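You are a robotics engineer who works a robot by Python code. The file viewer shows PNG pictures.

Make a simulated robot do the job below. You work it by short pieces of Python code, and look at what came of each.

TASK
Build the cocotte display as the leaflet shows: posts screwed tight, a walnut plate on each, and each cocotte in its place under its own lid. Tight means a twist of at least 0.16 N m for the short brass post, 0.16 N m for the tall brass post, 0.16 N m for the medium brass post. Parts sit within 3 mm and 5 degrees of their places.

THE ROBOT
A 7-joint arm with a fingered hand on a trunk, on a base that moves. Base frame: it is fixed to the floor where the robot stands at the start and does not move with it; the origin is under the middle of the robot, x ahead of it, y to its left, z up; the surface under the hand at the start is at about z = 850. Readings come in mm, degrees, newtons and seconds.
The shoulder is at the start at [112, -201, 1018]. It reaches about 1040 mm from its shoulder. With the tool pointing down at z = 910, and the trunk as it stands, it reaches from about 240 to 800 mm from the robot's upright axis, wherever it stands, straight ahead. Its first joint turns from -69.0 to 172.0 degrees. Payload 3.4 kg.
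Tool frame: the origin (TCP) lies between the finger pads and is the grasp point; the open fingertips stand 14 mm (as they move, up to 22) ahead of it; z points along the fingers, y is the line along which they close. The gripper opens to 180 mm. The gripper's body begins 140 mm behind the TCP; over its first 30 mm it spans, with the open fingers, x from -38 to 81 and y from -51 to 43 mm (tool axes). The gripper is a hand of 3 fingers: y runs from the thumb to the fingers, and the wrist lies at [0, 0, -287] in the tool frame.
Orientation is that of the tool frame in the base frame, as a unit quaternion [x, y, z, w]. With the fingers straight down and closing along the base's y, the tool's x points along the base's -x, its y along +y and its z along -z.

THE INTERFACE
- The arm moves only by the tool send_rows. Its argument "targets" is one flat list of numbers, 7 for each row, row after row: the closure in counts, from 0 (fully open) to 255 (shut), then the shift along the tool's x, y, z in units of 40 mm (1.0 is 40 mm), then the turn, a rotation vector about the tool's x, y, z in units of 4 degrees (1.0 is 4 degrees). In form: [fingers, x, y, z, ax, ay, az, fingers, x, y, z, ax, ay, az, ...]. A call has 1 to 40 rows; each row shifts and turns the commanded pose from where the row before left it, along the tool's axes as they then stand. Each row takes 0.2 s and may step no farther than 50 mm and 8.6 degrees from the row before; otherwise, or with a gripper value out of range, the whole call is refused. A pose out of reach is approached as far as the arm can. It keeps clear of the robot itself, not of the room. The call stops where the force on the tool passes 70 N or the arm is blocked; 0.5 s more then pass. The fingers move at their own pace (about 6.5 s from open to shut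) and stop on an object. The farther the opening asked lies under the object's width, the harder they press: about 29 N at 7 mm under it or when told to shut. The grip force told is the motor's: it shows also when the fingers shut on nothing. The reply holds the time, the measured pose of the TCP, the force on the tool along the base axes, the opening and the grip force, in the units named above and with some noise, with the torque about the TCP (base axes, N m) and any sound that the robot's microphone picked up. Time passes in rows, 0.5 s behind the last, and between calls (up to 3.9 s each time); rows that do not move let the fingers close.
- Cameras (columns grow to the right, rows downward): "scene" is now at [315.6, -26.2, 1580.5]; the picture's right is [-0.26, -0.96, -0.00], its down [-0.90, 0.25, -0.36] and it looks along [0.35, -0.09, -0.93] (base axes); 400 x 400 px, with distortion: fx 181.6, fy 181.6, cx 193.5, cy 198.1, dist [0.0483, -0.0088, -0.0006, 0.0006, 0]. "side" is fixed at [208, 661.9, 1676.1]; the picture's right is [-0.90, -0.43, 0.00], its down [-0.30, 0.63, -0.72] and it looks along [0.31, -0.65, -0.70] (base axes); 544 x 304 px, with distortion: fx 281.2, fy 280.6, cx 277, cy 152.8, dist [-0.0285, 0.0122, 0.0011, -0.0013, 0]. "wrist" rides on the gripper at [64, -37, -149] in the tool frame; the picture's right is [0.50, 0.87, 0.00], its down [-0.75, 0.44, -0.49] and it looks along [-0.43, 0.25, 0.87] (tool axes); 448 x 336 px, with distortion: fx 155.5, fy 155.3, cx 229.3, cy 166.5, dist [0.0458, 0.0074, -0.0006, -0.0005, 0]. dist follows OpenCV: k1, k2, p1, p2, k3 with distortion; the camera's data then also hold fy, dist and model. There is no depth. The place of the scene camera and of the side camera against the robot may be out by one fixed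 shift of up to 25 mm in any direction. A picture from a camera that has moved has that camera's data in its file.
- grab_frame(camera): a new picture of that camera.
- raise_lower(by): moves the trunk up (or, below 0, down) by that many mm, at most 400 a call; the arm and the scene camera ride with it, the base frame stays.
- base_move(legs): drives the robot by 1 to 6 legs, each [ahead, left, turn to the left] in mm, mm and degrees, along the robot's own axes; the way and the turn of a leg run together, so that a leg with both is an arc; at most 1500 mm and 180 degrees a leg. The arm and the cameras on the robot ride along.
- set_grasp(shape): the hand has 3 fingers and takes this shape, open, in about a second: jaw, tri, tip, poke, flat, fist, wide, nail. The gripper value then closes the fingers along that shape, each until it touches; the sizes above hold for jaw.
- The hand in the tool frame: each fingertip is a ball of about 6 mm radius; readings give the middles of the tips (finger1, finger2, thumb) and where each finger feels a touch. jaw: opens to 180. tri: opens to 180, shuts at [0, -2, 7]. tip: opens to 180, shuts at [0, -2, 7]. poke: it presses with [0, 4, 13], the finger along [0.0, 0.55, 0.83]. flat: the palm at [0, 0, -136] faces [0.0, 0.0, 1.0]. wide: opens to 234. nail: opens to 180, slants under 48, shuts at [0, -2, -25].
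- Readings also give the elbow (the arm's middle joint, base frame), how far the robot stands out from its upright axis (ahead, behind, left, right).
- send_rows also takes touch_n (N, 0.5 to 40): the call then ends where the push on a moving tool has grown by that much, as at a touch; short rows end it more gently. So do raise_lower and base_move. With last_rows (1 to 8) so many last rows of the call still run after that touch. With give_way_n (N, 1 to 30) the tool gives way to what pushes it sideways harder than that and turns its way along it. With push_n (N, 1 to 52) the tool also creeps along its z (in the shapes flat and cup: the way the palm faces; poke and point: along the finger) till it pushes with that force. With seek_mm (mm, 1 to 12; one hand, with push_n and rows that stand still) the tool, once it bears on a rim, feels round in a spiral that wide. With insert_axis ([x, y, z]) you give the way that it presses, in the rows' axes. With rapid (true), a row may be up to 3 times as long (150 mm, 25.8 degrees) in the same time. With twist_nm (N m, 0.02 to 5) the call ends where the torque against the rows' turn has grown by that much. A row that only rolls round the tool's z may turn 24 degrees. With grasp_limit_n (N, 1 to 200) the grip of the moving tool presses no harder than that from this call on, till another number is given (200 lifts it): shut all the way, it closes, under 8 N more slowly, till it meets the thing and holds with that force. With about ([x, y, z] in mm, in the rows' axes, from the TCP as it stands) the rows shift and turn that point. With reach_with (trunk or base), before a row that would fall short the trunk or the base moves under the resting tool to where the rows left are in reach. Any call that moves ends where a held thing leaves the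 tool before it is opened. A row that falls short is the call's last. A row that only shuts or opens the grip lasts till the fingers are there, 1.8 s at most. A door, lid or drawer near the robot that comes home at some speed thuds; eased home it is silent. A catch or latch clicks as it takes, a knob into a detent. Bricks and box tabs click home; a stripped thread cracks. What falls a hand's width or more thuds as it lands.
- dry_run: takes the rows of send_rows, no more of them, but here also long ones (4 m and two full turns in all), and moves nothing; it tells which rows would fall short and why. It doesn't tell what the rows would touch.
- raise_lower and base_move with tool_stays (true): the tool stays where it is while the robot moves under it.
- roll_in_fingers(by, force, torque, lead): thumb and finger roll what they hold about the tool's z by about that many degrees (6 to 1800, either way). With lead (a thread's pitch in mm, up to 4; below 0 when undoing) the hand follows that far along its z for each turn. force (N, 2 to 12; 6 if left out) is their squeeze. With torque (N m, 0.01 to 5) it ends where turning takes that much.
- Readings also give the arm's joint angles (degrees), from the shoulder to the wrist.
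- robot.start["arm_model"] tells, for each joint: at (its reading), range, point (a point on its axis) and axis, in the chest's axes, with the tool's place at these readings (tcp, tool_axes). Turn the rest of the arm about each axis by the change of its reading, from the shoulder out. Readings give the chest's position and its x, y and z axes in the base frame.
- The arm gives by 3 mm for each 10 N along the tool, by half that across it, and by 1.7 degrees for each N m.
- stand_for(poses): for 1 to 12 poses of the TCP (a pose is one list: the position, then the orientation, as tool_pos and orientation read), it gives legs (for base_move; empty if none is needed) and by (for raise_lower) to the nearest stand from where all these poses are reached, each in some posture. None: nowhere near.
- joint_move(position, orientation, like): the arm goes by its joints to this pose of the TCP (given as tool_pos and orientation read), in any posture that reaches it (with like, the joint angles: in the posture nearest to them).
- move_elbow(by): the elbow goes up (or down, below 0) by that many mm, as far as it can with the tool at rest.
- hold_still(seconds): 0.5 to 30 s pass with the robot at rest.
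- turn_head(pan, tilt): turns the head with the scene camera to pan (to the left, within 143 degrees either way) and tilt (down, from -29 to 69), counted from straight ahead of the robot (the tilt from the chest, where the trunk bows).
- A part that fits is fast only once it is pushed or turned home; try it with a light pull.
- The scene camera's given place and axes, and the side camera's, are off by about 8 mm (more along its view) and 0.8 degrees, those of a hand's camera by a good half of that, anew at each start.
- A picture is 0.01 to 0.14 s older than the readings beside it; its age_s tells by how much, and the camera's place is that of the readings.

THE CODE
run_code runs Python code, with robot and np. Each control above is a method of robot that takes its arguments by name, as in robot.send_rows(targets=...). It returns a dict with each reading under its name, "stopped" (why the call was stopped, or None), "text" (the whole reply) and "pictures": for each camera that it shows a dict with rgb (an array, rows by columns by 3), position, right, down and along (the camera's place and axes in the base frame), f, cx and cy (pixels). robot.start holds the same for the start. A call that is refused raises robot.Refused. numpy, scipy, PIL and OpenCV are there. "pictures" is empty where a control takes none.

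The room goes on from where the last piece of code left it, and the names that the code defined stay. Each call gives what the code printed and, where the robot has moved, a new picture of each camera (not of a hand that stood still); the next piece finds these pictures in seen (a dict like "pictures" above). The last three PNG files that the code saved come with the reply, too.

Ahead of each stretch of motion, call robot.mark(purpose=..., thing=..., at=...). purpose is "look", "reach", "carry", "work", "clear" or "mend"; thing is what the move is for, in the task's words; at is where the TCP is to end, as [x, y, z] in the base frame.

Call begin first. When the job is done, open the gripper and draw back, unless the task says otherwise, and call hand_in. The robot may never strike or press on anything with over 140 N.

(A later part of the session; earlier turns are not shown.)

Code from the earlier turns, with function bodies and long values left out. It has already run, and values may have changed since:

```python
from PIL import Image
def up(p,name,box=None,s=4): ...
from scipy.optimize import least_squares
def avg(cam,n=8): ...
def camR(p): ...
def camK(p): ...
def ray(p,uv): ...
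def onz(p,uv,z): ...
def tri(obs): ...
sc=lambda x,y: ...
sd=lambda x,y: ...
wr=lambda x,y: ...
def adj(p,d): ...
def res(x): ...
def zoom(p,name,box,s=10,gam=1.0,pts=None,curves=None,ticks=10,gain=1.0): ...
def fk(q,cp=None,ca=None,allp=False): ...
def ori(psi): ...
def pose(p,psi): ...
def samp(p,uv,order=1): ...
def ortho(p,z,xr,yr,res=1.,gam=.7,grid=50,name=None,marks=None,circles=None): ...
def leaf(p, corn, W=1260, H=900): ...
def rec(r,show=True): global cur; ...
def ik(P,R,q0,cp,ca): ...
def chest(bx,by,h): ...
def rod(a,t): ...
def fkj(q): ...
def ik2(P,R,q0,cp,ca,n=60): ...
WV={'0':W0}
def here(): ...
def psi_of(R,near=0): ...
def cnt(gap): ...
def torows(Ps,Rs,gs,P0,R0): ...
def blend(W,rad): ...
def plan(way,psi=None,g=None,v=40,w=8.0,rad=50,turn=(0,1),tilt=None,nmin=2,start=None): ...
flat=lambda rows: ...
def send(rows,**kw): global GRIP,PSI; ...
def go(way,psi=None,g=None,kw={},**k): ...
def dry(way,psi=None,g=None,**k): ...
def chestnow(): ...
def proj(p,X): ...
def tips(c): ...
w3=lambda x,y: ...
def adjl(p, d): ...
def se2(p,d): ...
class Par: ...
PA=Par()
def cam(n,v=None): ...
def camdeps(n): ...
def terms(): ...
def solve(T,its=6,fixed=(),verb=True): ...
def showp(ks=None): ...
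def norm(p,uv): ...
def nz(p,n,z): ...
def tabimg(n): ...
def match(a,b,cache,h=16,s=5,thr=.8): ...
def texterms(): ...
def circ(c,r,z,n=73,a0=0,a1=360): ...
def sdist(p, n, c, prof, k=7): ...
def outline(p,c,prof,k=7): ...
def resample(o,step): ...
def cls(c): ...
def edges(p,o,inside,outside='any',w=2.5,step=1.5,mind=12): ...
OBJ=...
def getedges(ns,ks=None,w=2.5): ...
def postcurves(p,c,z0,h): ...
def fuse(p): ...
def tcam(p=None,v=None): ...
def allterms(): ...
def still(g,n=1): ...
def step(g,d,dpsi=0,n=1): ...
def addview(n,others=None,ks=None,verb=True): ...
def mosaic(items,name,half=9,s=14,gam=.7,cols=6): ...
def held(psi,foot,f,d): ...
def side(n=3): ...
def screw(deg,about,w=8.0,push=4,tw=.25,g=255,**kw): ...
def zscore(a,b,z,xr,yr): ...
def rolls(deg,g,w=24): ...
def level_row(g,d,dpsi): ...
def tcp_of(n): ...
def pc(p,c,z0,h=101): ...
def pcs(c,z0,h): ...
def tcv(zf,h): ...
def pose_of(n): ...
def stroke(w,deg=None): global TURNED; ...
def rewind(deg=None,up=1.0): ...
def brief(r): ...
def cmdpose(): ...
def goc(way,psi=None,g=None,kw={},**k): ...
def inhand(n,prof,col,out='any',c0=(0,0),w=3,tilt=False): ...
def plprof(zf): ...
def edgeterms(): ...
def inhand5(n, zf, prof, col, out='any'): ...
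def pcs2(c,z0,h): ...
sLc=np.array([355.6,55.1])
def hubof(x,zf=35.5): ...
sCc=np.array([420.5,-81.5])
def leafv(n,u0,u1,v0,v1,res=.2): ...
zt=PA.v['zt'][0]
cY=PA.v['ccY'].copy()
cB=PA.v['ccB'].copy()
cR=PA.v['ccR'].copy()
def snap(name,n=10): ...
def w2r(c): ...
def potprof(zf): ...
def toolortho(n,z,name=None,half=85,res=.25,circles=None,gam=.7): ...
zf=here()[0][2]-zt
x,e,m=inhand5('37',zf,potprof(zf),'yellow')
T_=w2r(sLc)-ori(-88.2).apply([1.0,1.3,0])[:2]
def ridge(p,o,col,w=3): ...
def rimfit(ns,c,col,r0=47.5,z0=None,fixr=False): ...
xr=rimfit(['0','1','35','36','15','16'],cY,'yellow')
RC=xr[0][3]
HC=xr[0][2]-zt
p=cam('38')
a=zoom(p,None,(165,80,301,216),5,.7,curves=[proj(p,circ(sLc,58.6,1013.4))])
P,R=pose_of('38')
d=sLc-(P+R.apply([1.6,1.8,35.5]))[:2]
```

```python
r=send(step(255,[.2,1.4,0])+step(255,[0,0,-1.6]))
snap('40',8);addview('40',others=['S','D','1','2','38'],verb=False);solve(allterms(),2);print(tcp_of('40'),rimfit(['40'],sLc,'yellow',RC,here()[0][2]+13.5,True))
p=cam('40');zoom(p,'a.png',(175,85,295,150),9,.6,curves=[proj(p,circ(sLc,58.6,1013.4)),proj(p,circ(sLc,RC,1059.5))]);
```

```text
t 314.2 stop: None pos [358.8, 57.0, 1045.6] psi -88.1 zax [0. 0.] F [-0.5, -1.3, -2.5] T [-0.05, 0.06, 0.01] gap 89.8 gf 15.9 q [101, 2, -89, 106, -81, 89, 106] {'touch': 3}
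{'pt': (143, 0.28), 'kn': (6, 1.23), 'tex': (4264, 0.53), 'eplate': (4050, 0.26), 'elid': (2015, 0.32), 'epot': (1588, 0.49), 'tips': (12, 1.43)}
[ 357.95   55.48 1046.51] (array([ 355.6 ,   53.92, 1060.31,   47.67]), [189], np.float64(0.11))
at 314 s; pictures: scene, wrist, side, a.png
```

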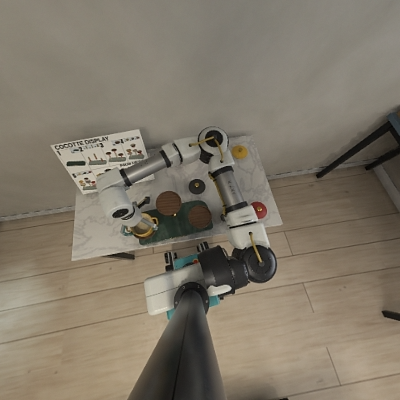

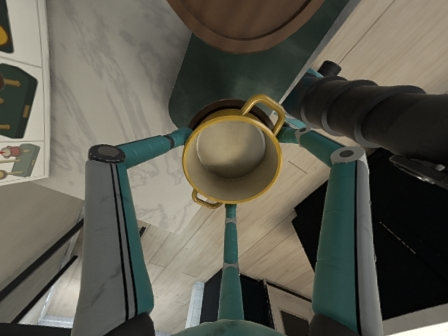

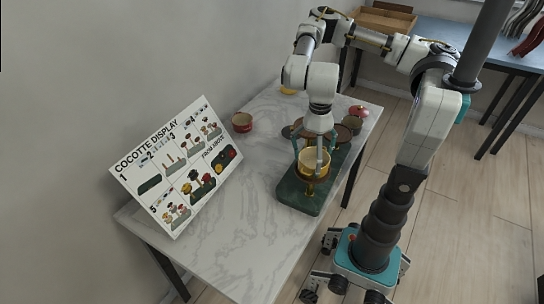

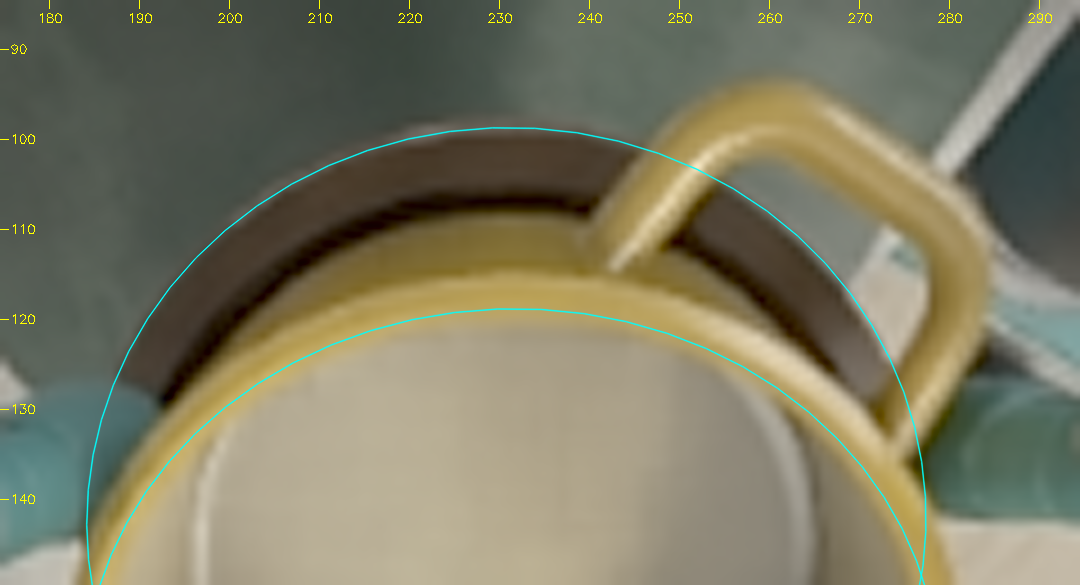

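```python
robot.mark(purpose='clear',thing='yellow cocotte',at=[357,55,1120])
r=send(step(255,[0,.4,-1.0])+still(cnt(120)))
snap('41',8);addview('41',others=['S','D','1','2','38'],verb=False);solve(allterms(),2);print(tcp_of('41'),rimfit(['41'],sLc,'yellow',RC,1059.5,True))
print('red',rimfit(['1','24','33','34','16','35'],cR,'red'))
rows=[ortho(cam(n),zt+40,(cR[0]-80,cR[0]+79.9),(cR[1]-80,cR[1]+79.9),.4,grid=20,marks=[cR,cR+67*np.array([np.cos(np.radians(137.5)),np.sin(np.radians(137.5))]),cR-67*np.array([np.cos(np.radians(137.5)),np.sin(np.radians(137.5))])]) for n in['0','1','34']]
Image.fromarray(np.hstack(rows)).save('a.png')
```

```text
t 315.6 stop: None pos [357.1, 57.5, 1043.6] psi -88.1 zax [0. 0.] F [0.9, -0.6, -0.5] T [0.02, 0.01, -0.04] gap 119.0 gf 0.0 q [101, 2, -89, 106, -81, 88, 106] {}
{'pt': (143, 0.28), 'kn': (6, 1.23), 'tex': (4442, 0.53), 'eplate': (4050, 0.26), 'elid': (2015, 0.32), 'epot': (1588, 0.49), 'tips': (12, 1.44)}
[ 357.6    56.63 1043.61] (array([ 355.39,   54.3 , 1060.19,   47.67]), [192], np.float64(0.08))
red (array([ 778.43, -197.33,  897.38,   47.8 ]), [26, 43, 77, 46, 63, 13], np.float64(0.2))
at 316 s; pictures: scene, wrist, side, a.png
```

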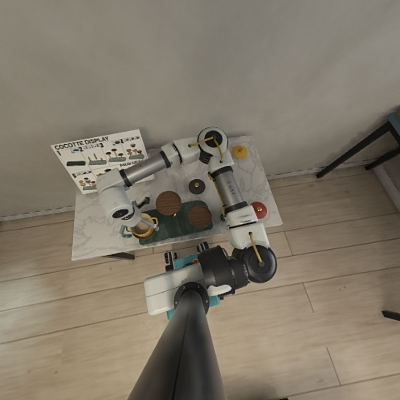

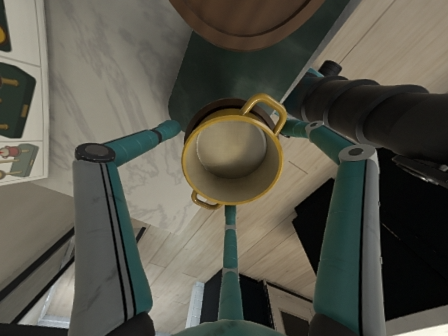

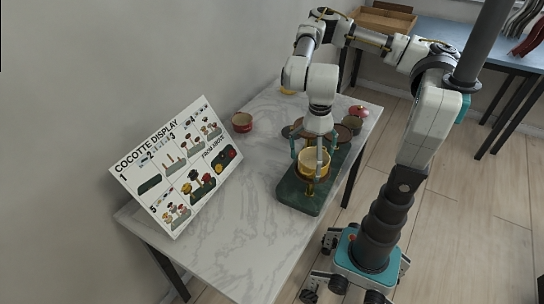

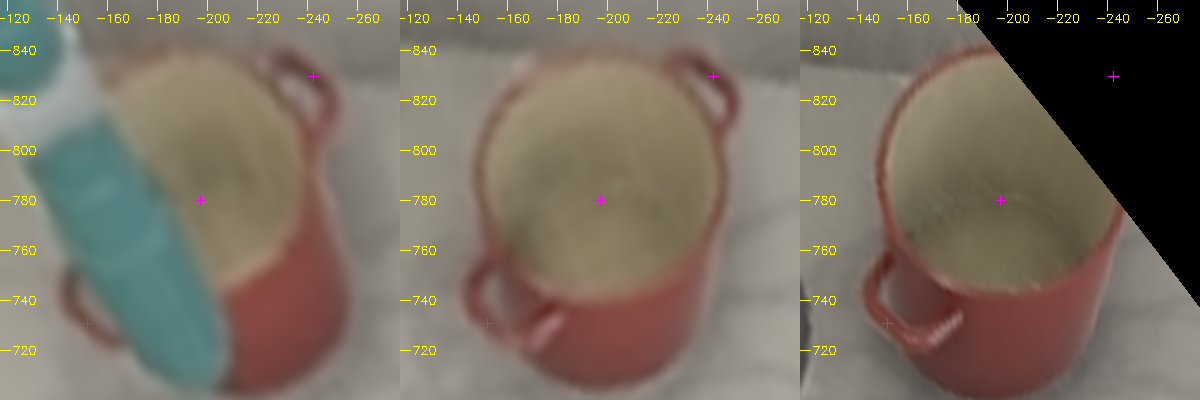

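```python
S=cam('S')
a=zoom(S,None,(0,205,60,240),10,.7);b=zoom(S,None,(310,155,370,190),10,.7);Image.fromarray(np.hstack([a,b])).save('a.png')
print(onz(S,[[5,228],[50,222.5],[328,177.5],[352,172.5]],0))
d=side();zoom(d,'b.png',(270,80,380,200),6,.7,pts=proj(d,[cam('41')['position'],tcp_of('41')]));
```

```text
[[ 1052.93  1429.23     0.  ]
 [ 1001.69  1074.9      0.  ]
 [  748.4  -1458.54     0.  ]
 [  736.05 -1692.26     0.  ]]
at 316 s; pictures: a.png, b.png
```

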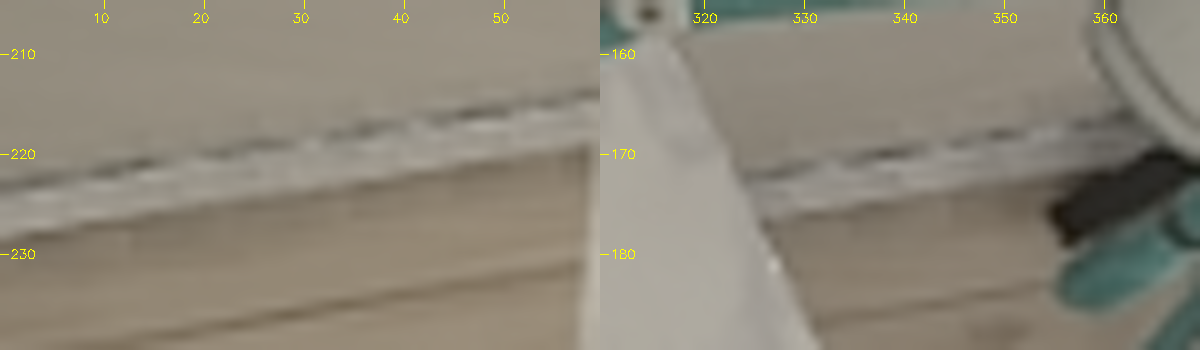

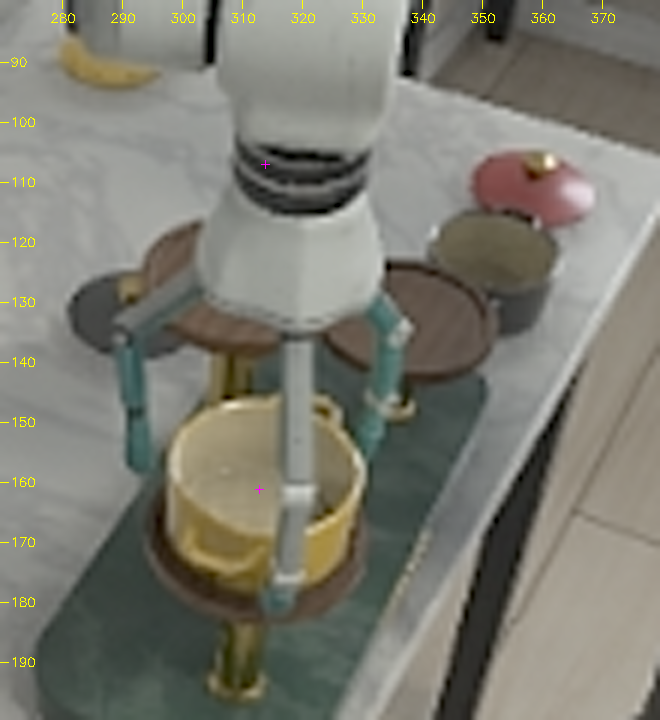

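```python
cR=np.array([779.2,-197.2]);potY=np.array([355.4,54.3])
robot.mark(purpose='reach',thing='red cocotte',at=[779,-197,884])
r=goc([[357.5,56.5,1140],[520,-60,1125],[*w2r(cR),1010],[*w2r(cR),883.5]],-258.3,cnt(122),v=28,rad=45,turn=(.08,.82))
snap('42',8)
xr=rimfit([tcam(WV['42'])],(0,0),'red',RC,36.5-HC,True);print(xr)
toolortho('42',-4,'a.png');
```

```text
t 322.6 stop: None pos [780.4, -198.3, 883.2] psi -258.4 zax [-0.09 -0.07] F [-0.2, 0.2, -0.1] T [0.01, 0.0, 0.05] gap 121.1 gf 0.1 q [83, 16, -88, 40, -95, 83, -144] {}
(array([ -0.04,   0.83, -13.47,  47.67]), [181], np.float64(0.08))
at 323 s; pictures: scene, wrist, side, a.png
```

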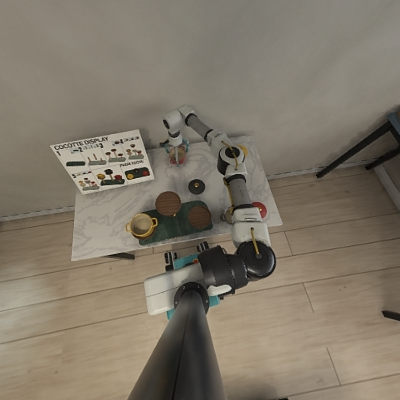

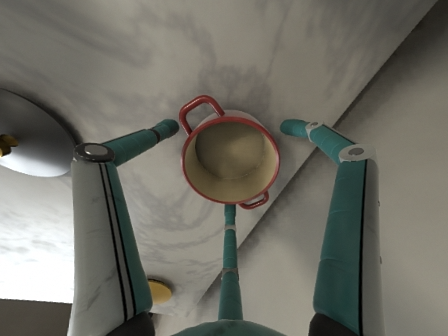

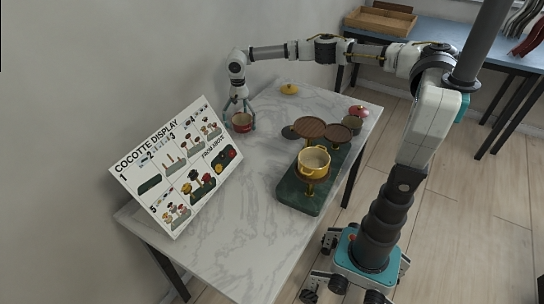

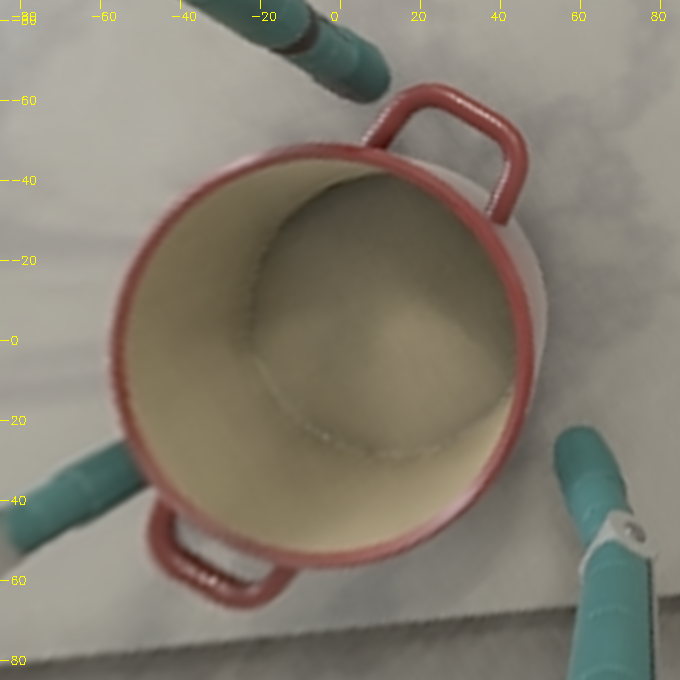

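```python
def hyaw(p,c,z,col,a0):
    # direction of the handle axis near a0, from the two handle loops
    A,Rr=np.meshgrid(np.arange(-26,26.1,.25),np.arange(62,71,.5));out=[]
    for side_ in(0,180):
        a=a0
        for it in range(3):
            t=np.radians(A+a+side_);C_=samp(p,proj(p,np.c_[(c[0]+Rr*np.cos(t)).ravel(),(c[1]+Rr*np.sin(t)).ravel(),np.full(t.size,z)])).reshape(t.shape+(3,))
            m=cls(C_)[col].mean(0)>.2
            if m.sum()<5:break
            a+=(A[0][m].min()+A[0][m].max())/2
        out.append(a)
    return np.mean(out),np.round(out,1)
print(hyaw(tcam(WV['42']),xr[0],-4,'red',-60),hyaw(cam('41'),potY,1060.2-9.5,'yellow',88))
r=send(still(255,3),grasp_limit_n=16)
del OBJ['cR']
sRc=np.array([345.2,-213.4]);T_=w2r(sRc)-ori(-207.8).apply([0,1.6,0])[:2]
robot.mark(purpose='carry',thing='red cocotte',at=[346,-212,997])
r=goc([[780,-197.5,975],[450,-285,1025],[*T_,1025],[*T_,1005]],-207.8,255,v=26,rad=50,turn=(.2,.8))
snap('43',10)
xr=rimfit([tcam(WV['43'])],(0,0),'red',RC,36.5-HC,True);print(xr,hyaw(tcam(WV['43']),xr[0],-4,'red',-60))
addview('43',others=['S','D','0','1','35'],verb=True);solve(allterms(),2);print(tcp_of('43'))
p=cam('43');xw=rimfit(['43'],sRc,'red',RC,here()[0][2]+13.5,True);print(xw,hyaw(p,xw[0],xw[0][2]-9.5,'red',88))
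zoom(p,'a.png',(165,80,301,216),5,.7,curves=[proj(p,circ(sRc,58.6,963.6))]);
```

```text
(np.float64(-59.5), array([-59.6, -59.4])) (np.float64(87.25), array([87.6, 86.9]))
t 324.7 stop: None pos [780.0, -198.2, 883.0] psi -258.4 zax [-0.09 -0.07] F [-2.1, 0.5, 0.1] T [-0.03, 0.01, -0.01] gap 90.0 gf 15.7 q [83, 16, -88, 40, -95, 83, -144] {'mean force': [-0.49, 0.26, -0.03], 'touch': 3}
t 329.9 stop: None pos [344.1, -212.8, 1004.6] psi -207.9 zax [-0.25  0.06] F [-0.4, 0.8, -4.3] T [0.0, 0.02, 0.01] gap 89.8 gf 15.9 q [90, 49, -86, 138, -88, 93, -29] {'touch': 3}
(array([ -0.07,   1.83, -14.  ,  47.67]), [171], np.float64(0.17)) (np.float64(-59.875), array([-59.6, -60.1]))
[('S', 8), ('D', 11), ('0', 7), ('1', 11), ('35', 12)] [('kB', 157), ('kR', 23)]
{'pt': (143, 0.28), 'kn': (6, 1.24), 'tex': (4540, 0.54), 'eplate': (4050, 0.26), 'elid': (2195, 0.31), 'epot': (1588, 0.49), 'tips': (12, 1.48)}
[ 344.36 -212.09 1004.91]
(array([ 345.2 , -213.6 , 1019.03,   47.67]), [170], np.float64(0.2)) (np.float64(87.6875), array([87.2, 88.1]))
at 330 s; pictures: scene, wrist, side, a.png
```

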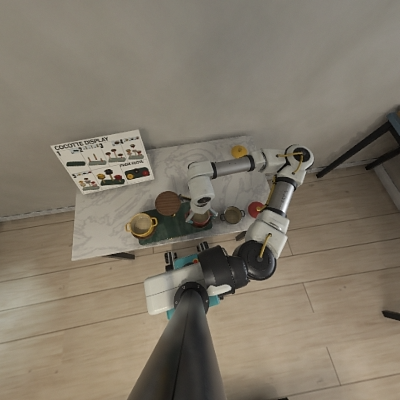

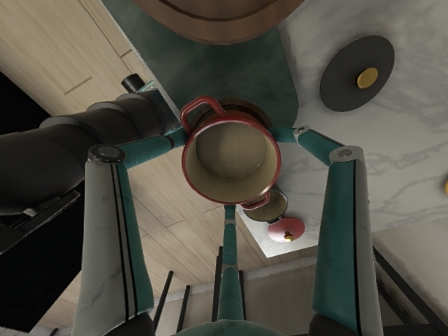

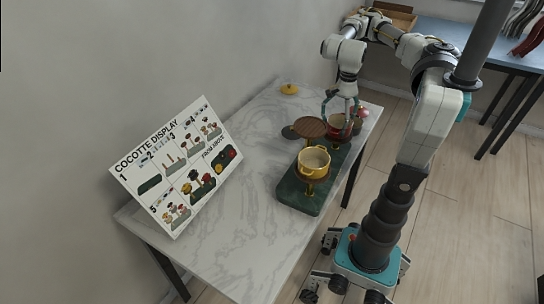

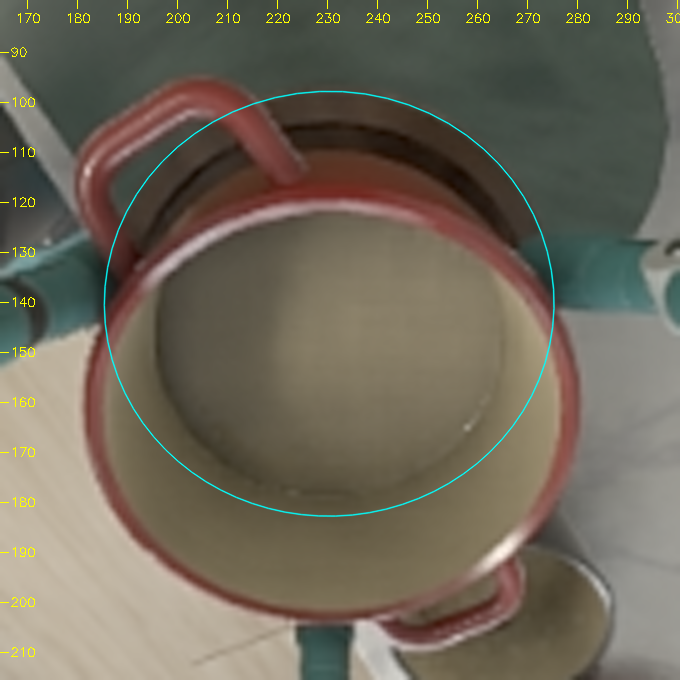

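```python
r=send(step(255,[0,0,-15],n=7),touch_n=5)
snap('44',6);addview('44',others=['S','D','1','35','43'],verb=False);solve(allterms(),2)
xw=rimfit(['44'],sRc,'red',RC,here()[0][2]+13.5,True);print(xw)
if np.linalg.norm(xw[0][:2]-sRc)<1.4 and r['stopped'] and xw[0][2]<1012.5:
    robot.mark(purpose='clear',thing='red cocotte',at=[345,-213,1040])
    r=send(step(255,[0,0,-1.2])+still(cnt(120)))
    snap('45',8);addview('45',others=['S','D','1','35','43'],verb=False);solve(allterms(),2)
    xw=rimfit(['45'],sRc,'red',RC,1010,True);print(xw,hyaw(cam('45'),xw[0],xw[0][2]-9.5,'red',88),tcp_of('45'))
print(rimfit(['0','15','18','20','35'],cB,'black'),PA.v['ccB'])
```

```text
t 331.7 stop: stopped in row 7: the force on the tool changed by as much as was aske pos [344.4, -212.0, 997.0] psi -207.9 zax [-0.22 -0.06] F [-1.5, 0.1, -1.8] T [0.01, 0.01, -0.02] gap 89.7 gf 15.8 q [89, 49, -86, 138, -89, 92, -29] {'touch': 3}
{'pt': (143, 0.28), 'kn': (6, 1.24), 'tex': (4670, 0.54), 'eplate': (4050, 0.26), 'elid': (2380, 0.3), 'epot': (1588, 0.49), 'tips': (12, 1.49)}
(array([ 345.12, -213.51, 1010.68,   47.67]), [164], np.float64(0.18))
t 333.3 stop: None pos [345.0, -211.6, 994.2] psi -207.9 zax [-0.25  0.06] F [-0.8, 0.2, -0.3] T [0.03, 0.02, -0.01] gap 117.7 gf 0.0 q [89, 49, -86, 138, -89, 92, -29] {}
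{'pt': (143, 0.28), 'kn': (6, 1.24), 'tex': (4802, 0.54), 'eplate': (4050, 0.26), 'elid': (2566, 0.29), 'epot': (1588, 0.49), 'tips': (12, 1.5)}
(array([ 344.95, -212.71, 1010.83,   47.67]), [178], np.float64(0.26)) (np.float64(87.5625), array([87.2, 87.9])) [ 344.19 -211.48  994.61]
(array([ 322.61, -395.2 ,  897.52,   47.97]), [81, 39, 100, 41, 62], np.float64(0.22)) [ 321.73 -396.19]
at 333 s; pictures: scene, wrist, side
```

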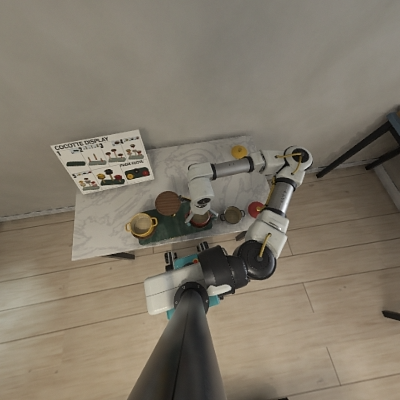

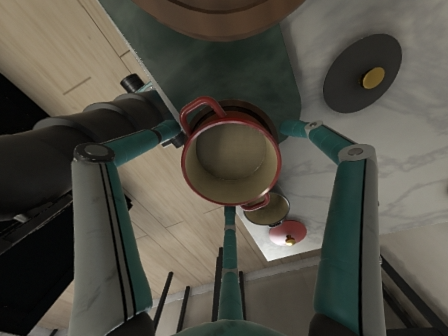

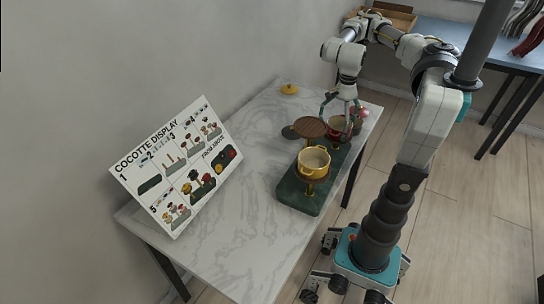

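```python
potR=np.array([345.0,-212.9]);cB=np.array([322.2,-395.7])
robot.mark(purpose='reach',thing='black cocotte',at=[322,-396,884])
r=goc([[345,-212,1068],[*w2r(cB),1055],[*w2r(cB),883.5]],-207.3,cnt(122),v=24,rad=38)
snap('46',8)
xr=rimfit([tcam(WV['46'])],(0,0),'black',RC,36.5-HC,True);print(xr)
toolortho('46',-4,'a.png',res=.33);
```

```text
t 338.5 stop: None pos [321.2, -396.9, 884.0] psi -207.4 zax [-0.25  0.06] F [-0.4, 1.1, -0.4] T [0.02, 0.01, 0.03] gap 121.7 gf 0.0 q [71, 89, -91, 137, -106, 77, -67] {}
(array([  1.  ,   0.13, -14.39,  47.67]), [177], np.float64(0.12))
at 338 s; pictures: scene, wrist, side, a.png
```

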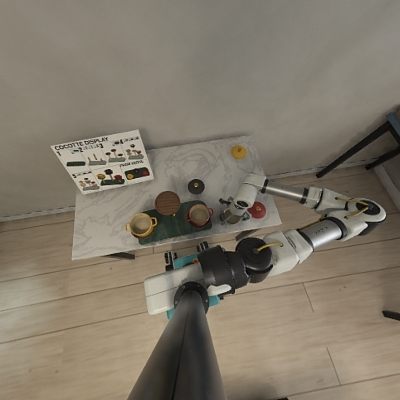

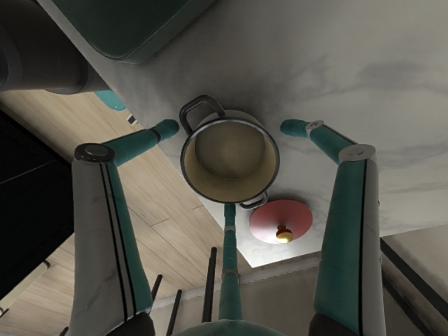

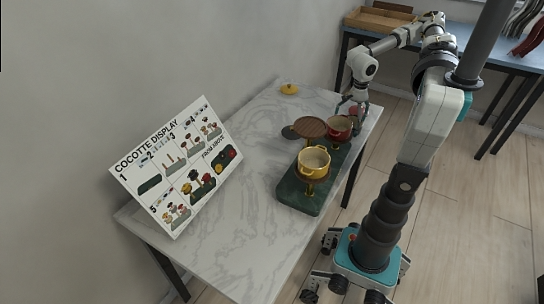

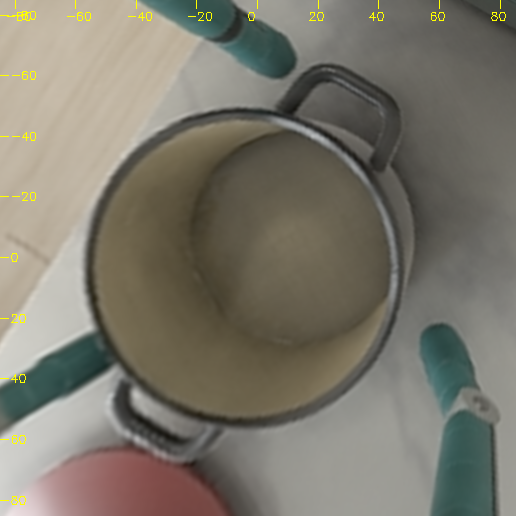

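```python
dd=here()[1].apply([.8,-.6,0]);r=send(step(255,[dd[0],dd[1],0])+still(255,3),grasp_limit_n=16)
del OBJ['cB']
T_=w2r(sCc)-ori(-207.8).apply([0,1.6,0])[:2]
robot.mark(purpose='carry',thing='black cocotte',at=[420,-80,1096])
r=goc([[322,-396.5,1090],[395,-170,1124],[*T_,1124],[*T_,1104]],-207.8,255,v=26,rad=45)
snap('47',10)
xr=rimfit([tcam(WV['47'])],(0,0),'black',RC,36.5-HC,True);print(xr)
addview('47',others=['S','D','0','1','35'],verb=True);solve(allterms(),2);print(tcp_of('47'))
p=cam('47');xw=rimfit(['47'],sCc,'black',RC,here()[0][2]+13.5,True);print(xw)
a=zoom(p,None,(165,80,301,216),5,.7,curves=[proj(p,circ(sCc,58.6,1063.2))])
b=ortho(p,xw[0][2]-10.3,(sCc[0]-85,sCc[0]+84.9),(sCc[1]-85,sCc[1]+84.9),.25,grid=20,marks=[sCc+k*np.array([np.cos(np.radians(87.8)),np.sin(np.radians(87.8))]) for k in(-67,0,67)])
Image.fromarray(np.hstack([a,b])).save('a.png')
```

```text
t 339.9 stop: None pos [323.8, -394.6, 882.6] psi -207.4 zax [-0.25  0.06] F [0.6, -0.2, 0.5] T [0.04, -0.01, -0.01] gap 94.9 gf 12.1 q [71, 88, -91, 137, -106, 77, -66] {'mean force': [-0.22, -0.03, -0.11], 'touch': 3}
t 345.3 stop: None pos [421.3, -79.4, 1104.1] psi -207.4 zax [-0.03  0.11] F [0.1, 0.2, -5.1] T [0.02, 0.04, 0.02] gap 88.6 gf 15.9 q [100, 25, -82, 113, -78, 98, -28] {'touch': 3}
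(array([ -0.97,   2.75, -14.67,  47.67]), [109], np.float64(0.13))
[('S', 26), ('D', 21), ('0', 6), ('1', 13), ('35', 26)] [('kB', 43), ('kY', 35), ('kR', 27)]
{'pt': (143, 0.28), 'kn': (6, 1.24), 'tex': (4986, 0.54), 'eplate': (4050, 0.26), 'elid': (2671, 0.29), 'epot': (1588, 0.49), 'tips': (12, 1.49)}
[ 420.71  -80.06 1104.49]
(array([ 421.08,  -82.94, 1119.13,   47.67]), [109], np.float64(0.13))
at 345 s; pictures: scene, wrist, side, a.png
```

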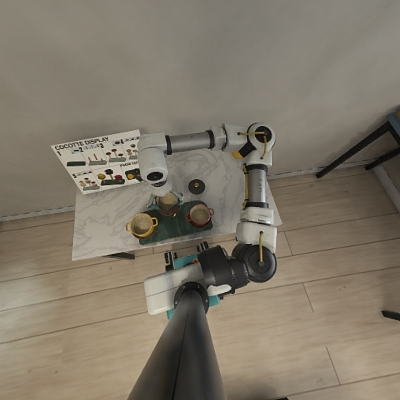

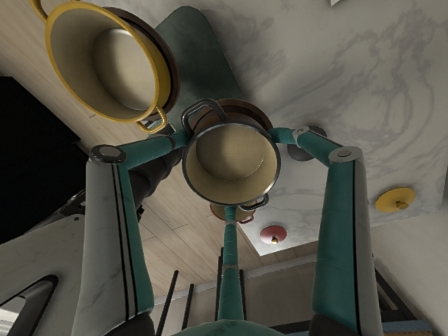

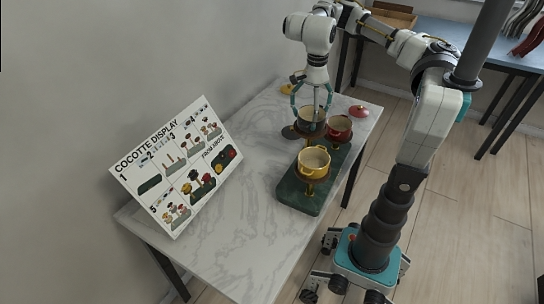

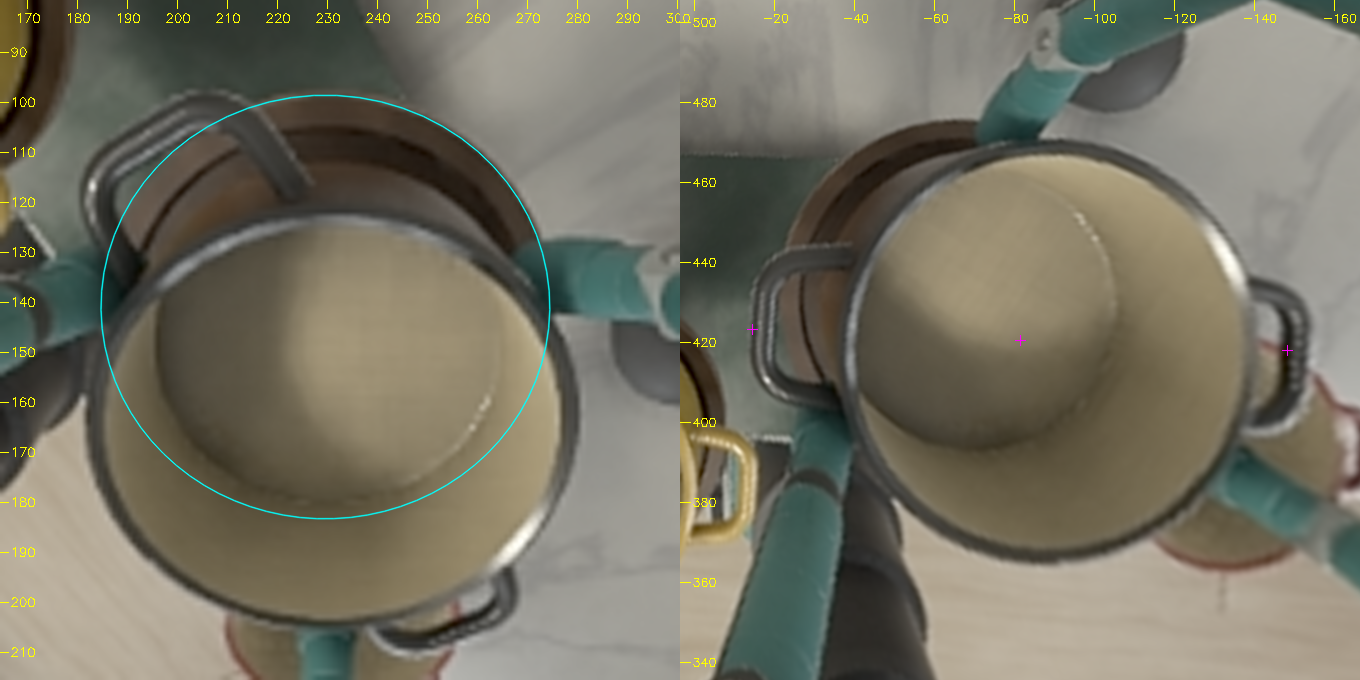

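```python
r=send(step(255,[-.3,1.7,-2],dpsi=-1.0)+step(255,[0,0,-13],n=6),touch_n=5)
snap('48',8);addview('48',others=['S','D','1','35','47'],verb=False);solve(allterms(),2)
xw=rimfit(['48'],sCc,'black',RC,here()[0][2]+14,True);print(xw)
if np.linalg.norm(xw[0][:2]-sCc)<1.4 and r['stopped'] and xw[0][2]<1113:
    robot.mark(purpose='clear',thing='black cocotte',at=[420,-81,1150])
    r=send(step(255,[0,0,-1.2])+still(cnt(120)))
    snap('49',8);addview('49',others=['S','D','1','35','47'],verb=False);solve(allterms(),2)
    xw=rimfit(['49'],sCc,'black',RC,1110.5,True);print(xw,tcp_of('49'));p=cam('49')
    a=zoom(p,None,(165,80,301,216),5,.7,curves=[proj(p,circ(sCc,58.6,1063.2)),proj(p,circ(sCc,RC,1110.2))])
    b=ortho(p,1110.2-9.5,(sCc[0]-85,sCc[0]+84.9),(sCc[1]-85,sCc[1]+84.9),.25,grid=20,marks=[sCc+k*np.array([np.cos(np.radians(87.8)),np.sin(np.radians(87.8))]) for k in(-67,0,67)])
    Image.fromarray(np.hstack([a,b])).save('a.png')
kB,kY,kR=[PA.v['c'+k].copy() for k in('kB','kY','kR')];print(kB,kY,kR)
def lidc(c): return [circ(c,50.2,zt+9),circ(c,13,zt+36)]
mosaic([(n,np.r_[c,zt+25],lidc(c)) for n,c in[('46',kR),('43',kB),('10',kB),('27',kB),('33',kB),('1',kY),('16',kB),('20',kR)]],'b.png',half=22,s=8,cols=4)
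```

```text
t 347.1 stop: stopped in row 7: the force on the tool changed by as much as was aske pos [420.7, -78.8, 1097.1] psi -208.5 zax [-0.03  0.11] F [-1.1, 0.5, -1.6] T [-0.07, -0.01, 0.01] gap 88.7 gf 15.9 q [99, 25, -82, 114, -79, 97, -29] {'touch': 3}
{'pt': (143, 0.28), 'kn': (6, 1.24), 'tex': (5298, 0.53), 'eplate': (4050, 0.26), 'elid': (2774, 0.29), 'epot': (1588, 0.49), 'tips': (12, 1.49)}
(array([ 421.18,  -81.29, 1111.3 ,   47.67]), [110], np.float64(0.14))
t 348.7 stop: None pos [419.2, -78.8, 1094.6] psi -208.5 zax [-0.06  0.22] F [0.1, -0.3, -0.1] T [-0.03, -0.01, -0.01] gap 118.4 gf 0.0 q [99, 25, -82, 114, -79, 97, -29] {}
{'pt': (143, 0.28), 'kn': (6, 1.24), 'tex': (5614, 0.52), 'eplate': (4050, 0.26), 'elid': (2880, 0.29), 'epot': (1588, 0.49), 'tips': (12, 1.48)}
(array([ 420.53,  -81.43, 1111.08,   47.67]), [106], np.float64(0.12)) [ 419.53  -79.25 1094.38]
[ 554.06 -257.96] [ 715.35 -587.21] [ 320.67 -548.98]
at 349 s; pictures: scene, wrist, side, a.png, b.png
```

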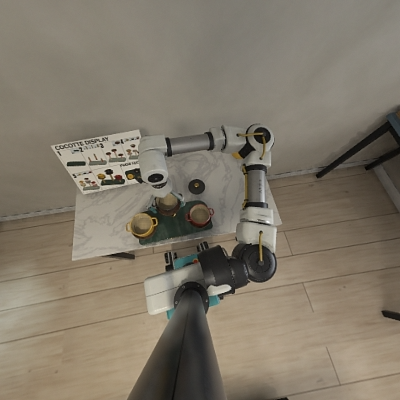

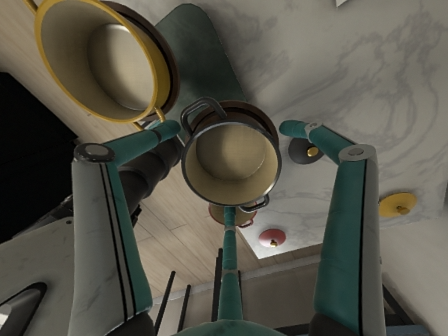

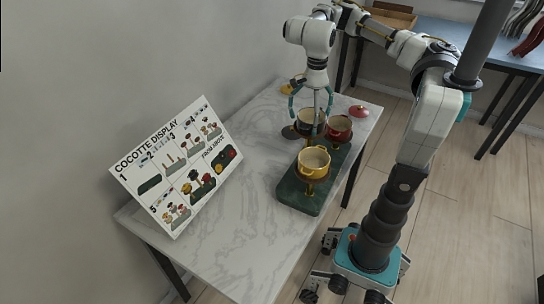

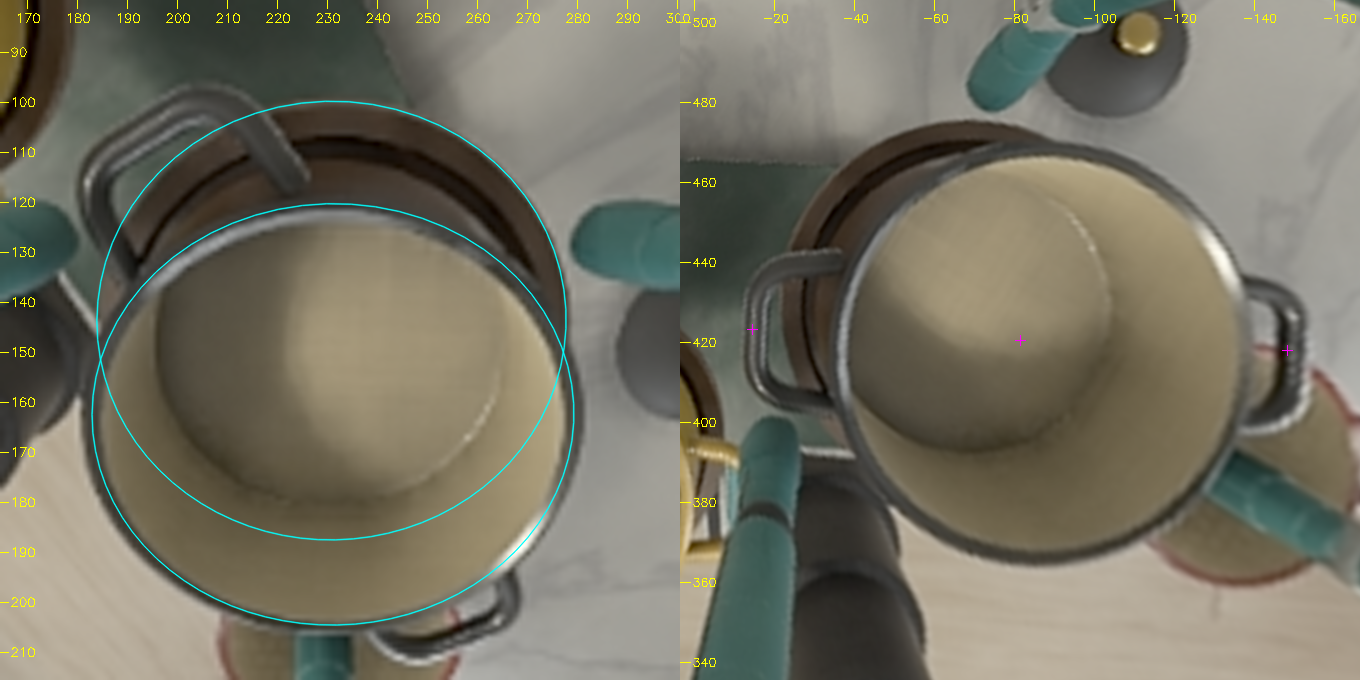

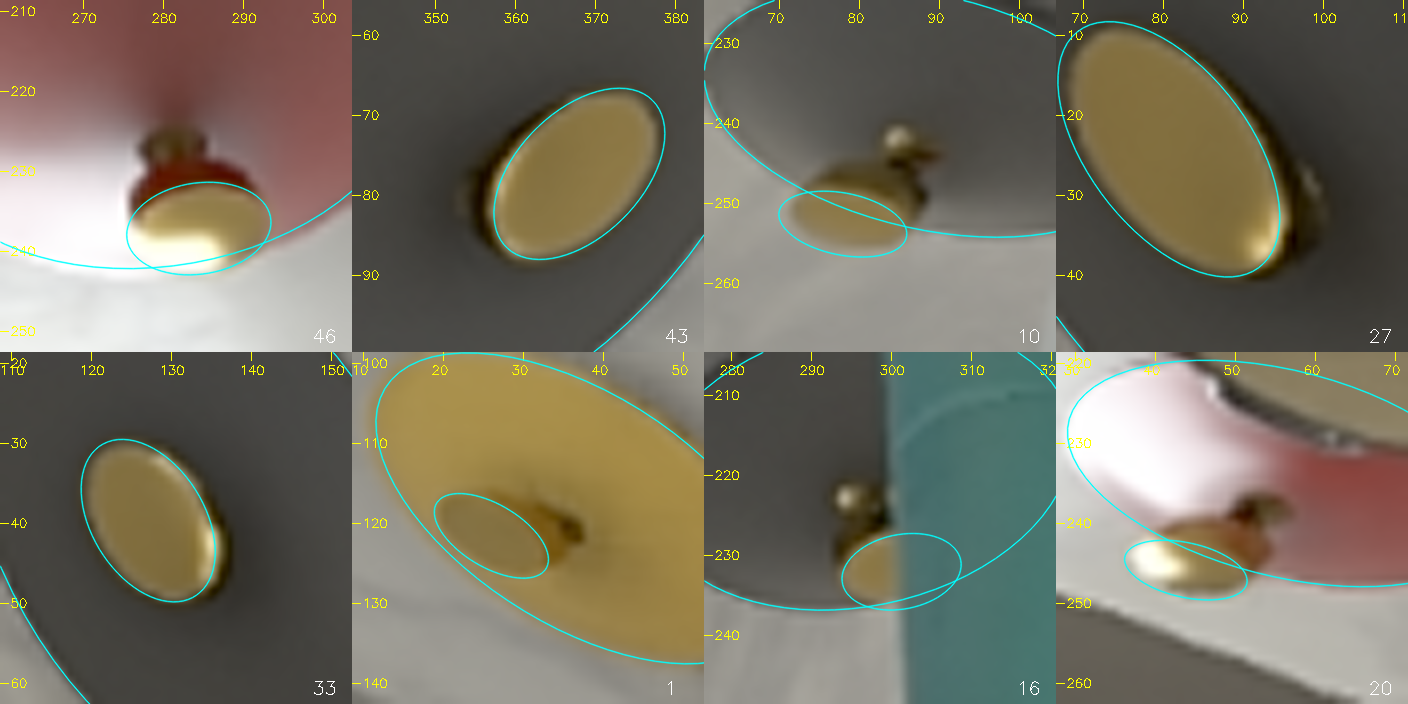

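```python
potB=np.array([420.5,-81.5])
robot.mark(purpose='reach',thing='yellow lid',at=[715,-587,883])
rows,_,_=plan([[420,-79.5,1178],[*w2r(kY),1000],[*w2r(kY),883]],-208,cnt(46),start=cmdpose(),v=30,rad=40)
for i in range(5): rows[i][0]=cnt(120)
t=robot.dry_run(targets=flat(rows))['text'];print(len(rows),t);assert t.startswith('every')
r=send(rows)
snap('50',8)
def lidprof(zf): v=PA.v['lid'];return [(v[0],zf-v[1]),(v[0],zf-v[2])]
x,e,m=inhand5('50',36,lidprof(36),'yellow');print(x,len(e),m)
def kc(c): return [circ(c,13,zt+35.5),circ(c,13,zt+29),circ(c,6.5,zt+17)]
mosaic([(n,np.r_[c,zt+27],kc(c)) for n,c in[('46',kR),('10',kB),('20',kR),('50',kY)]],'b.png',half=20,s=8,cols=4)
```

```text
29 every row is in reach
fingertips at the last pose, as now bent (base frame): [[781.0, -590.0, 875.0], [679.0, -644.0, 875.0], [684.0, -529.0, 875.0]]
t 355.8 stop: None pos [715.3, -588.0, 881.6] psi -208.0 zax [0.08 0.14] F [0.4, -0.3, 0.0] T [0.02, 0.02, 0.0] gap 45.5 gf 0.1 q [81, 50, -88, 43, -91, 81, -126] {}
[ 0.55  2.5  -2.58  0.41  0.54] 118 0.10965854404095426
at 356 s; pictures: scene, wrist, side, b.png
```

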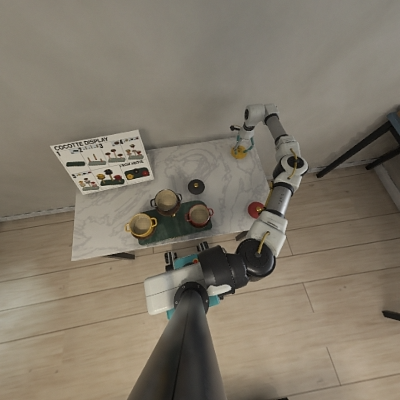

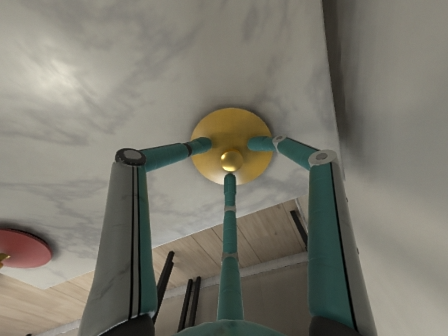

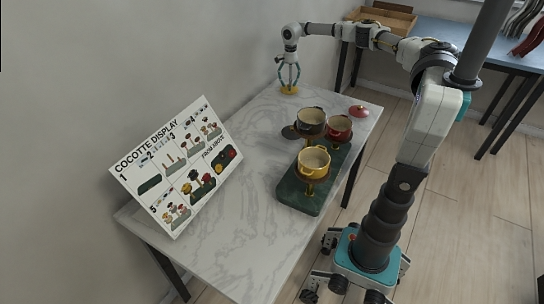

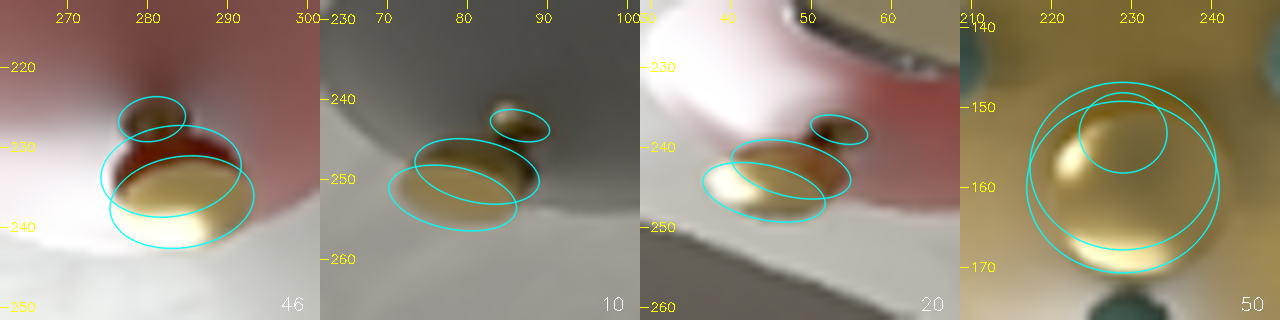

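```python
dd=here()[1].apply([.7,1.8,0]);r=send(step(255,[dd[0],dd[1],2.3])+still(255,3),grasp_limit_n=11)
print(cur['touch'],cur['fingertips'])
snap('51',5);x,e,m=inhand5('51',36,lidprof(36),'yellow');print(x,len(e),m)
```

```text
t 357.3 stop: None pos [715.8, -589.1, 884.7] psi -208.0 zax [0.08 0.14] F [0.6, -0.4, 0.7] T [0.0, -0.01, -0.01] gap 19.8 gf 8.0 q [81, 50, -88, 42, -91, 81, -126] {'mean force': [0.37, 0.15, -0.01], 'touch': 3}
[[10.3, 5.3, 7.2], [-10.7, 6.8, 6.5], [-1.1, -10.5, 7.1]] [[13.0, 8.2, 6.2], [-15.1, 8.8, 6.8], [-0.6, -14.9, 7.5]]
[-0.38  1.33 -0.12  0.6   0.67] 114 0.11359004858326553
at 357 s; pictures: scene, wrist, side
```

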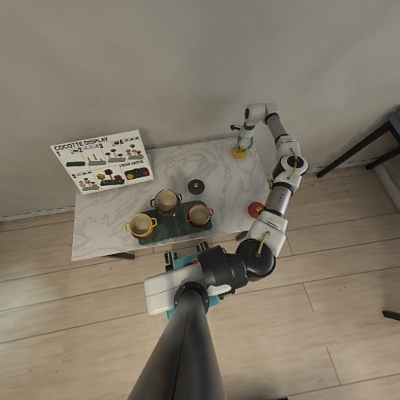

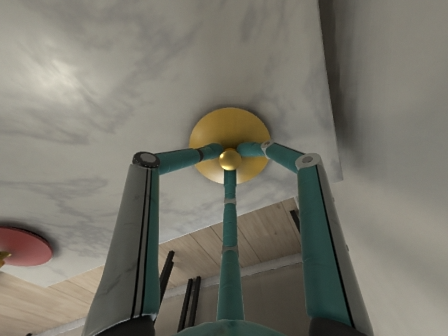

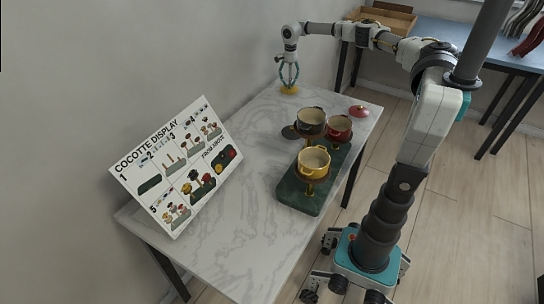

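```python
del OBJ['kY']
T_=w2r(potY)-ori(-208).apply([0,1.2,0])[:2]
robot.mark(purpose='carry',thing='yellow lid',at=[355,55,1093])
r=goc([[715.8,-589,985],[490,-185,1170],[*T_,1170],[*T_,1106]],-208,255,v=30,rad=45)
snap('52',10)
addview('52',others=['S','D','1','2','47'],verb=True);solve(allterms(),2);print(tcp_of('52'))
x,e,m=inhand5('52',36,lidprof(36),'yellow');print(x,len(e),m)
p=cam('52');a=zoom(p,None,(180,95,280,195),6,.7,curves=[proj(p,circ(potY,49.3,1061))],pts=e);b=zoom(p,None,(180,95,280,195),6,.7);d=side();c=zoom(d,None,(290,125,340,185),10,.7)
Image.fromarray(np.hstack([a,b,c])).save('a.png')
```

```text
t 365.0 stop: None pos [355.9, 56.3, 1108.8] psi -208.0 zax [0.08 0.14] F [0.6, 0.5, -2.4] T [0.02, 0.01, 0.02] gap 19.4 gf 10.8 q [110, 3, -88, 105, -72, 88, -16] {'touch': 3}
[('S', 55), ('D', 50), ('1', 21), ('2', 21), ('47', 37)] [('kB', 44)]
{'pt': (143, 0.28), 'kn': (6, 1.25), 'tex': (5982, 0.52), 'eplate': (4050, 0.26), 'elid': (2924, 0.29), 'epot': (1588, 0.49), 'tips': (12, 1.48)}
[ 355.65   56.18 1107.2 ]
[-0.84  1.78 -1.22  2.68  0.39] 103 0.11490059473878048
at 365 s; pictures: scene, wrist, side, a.png
```

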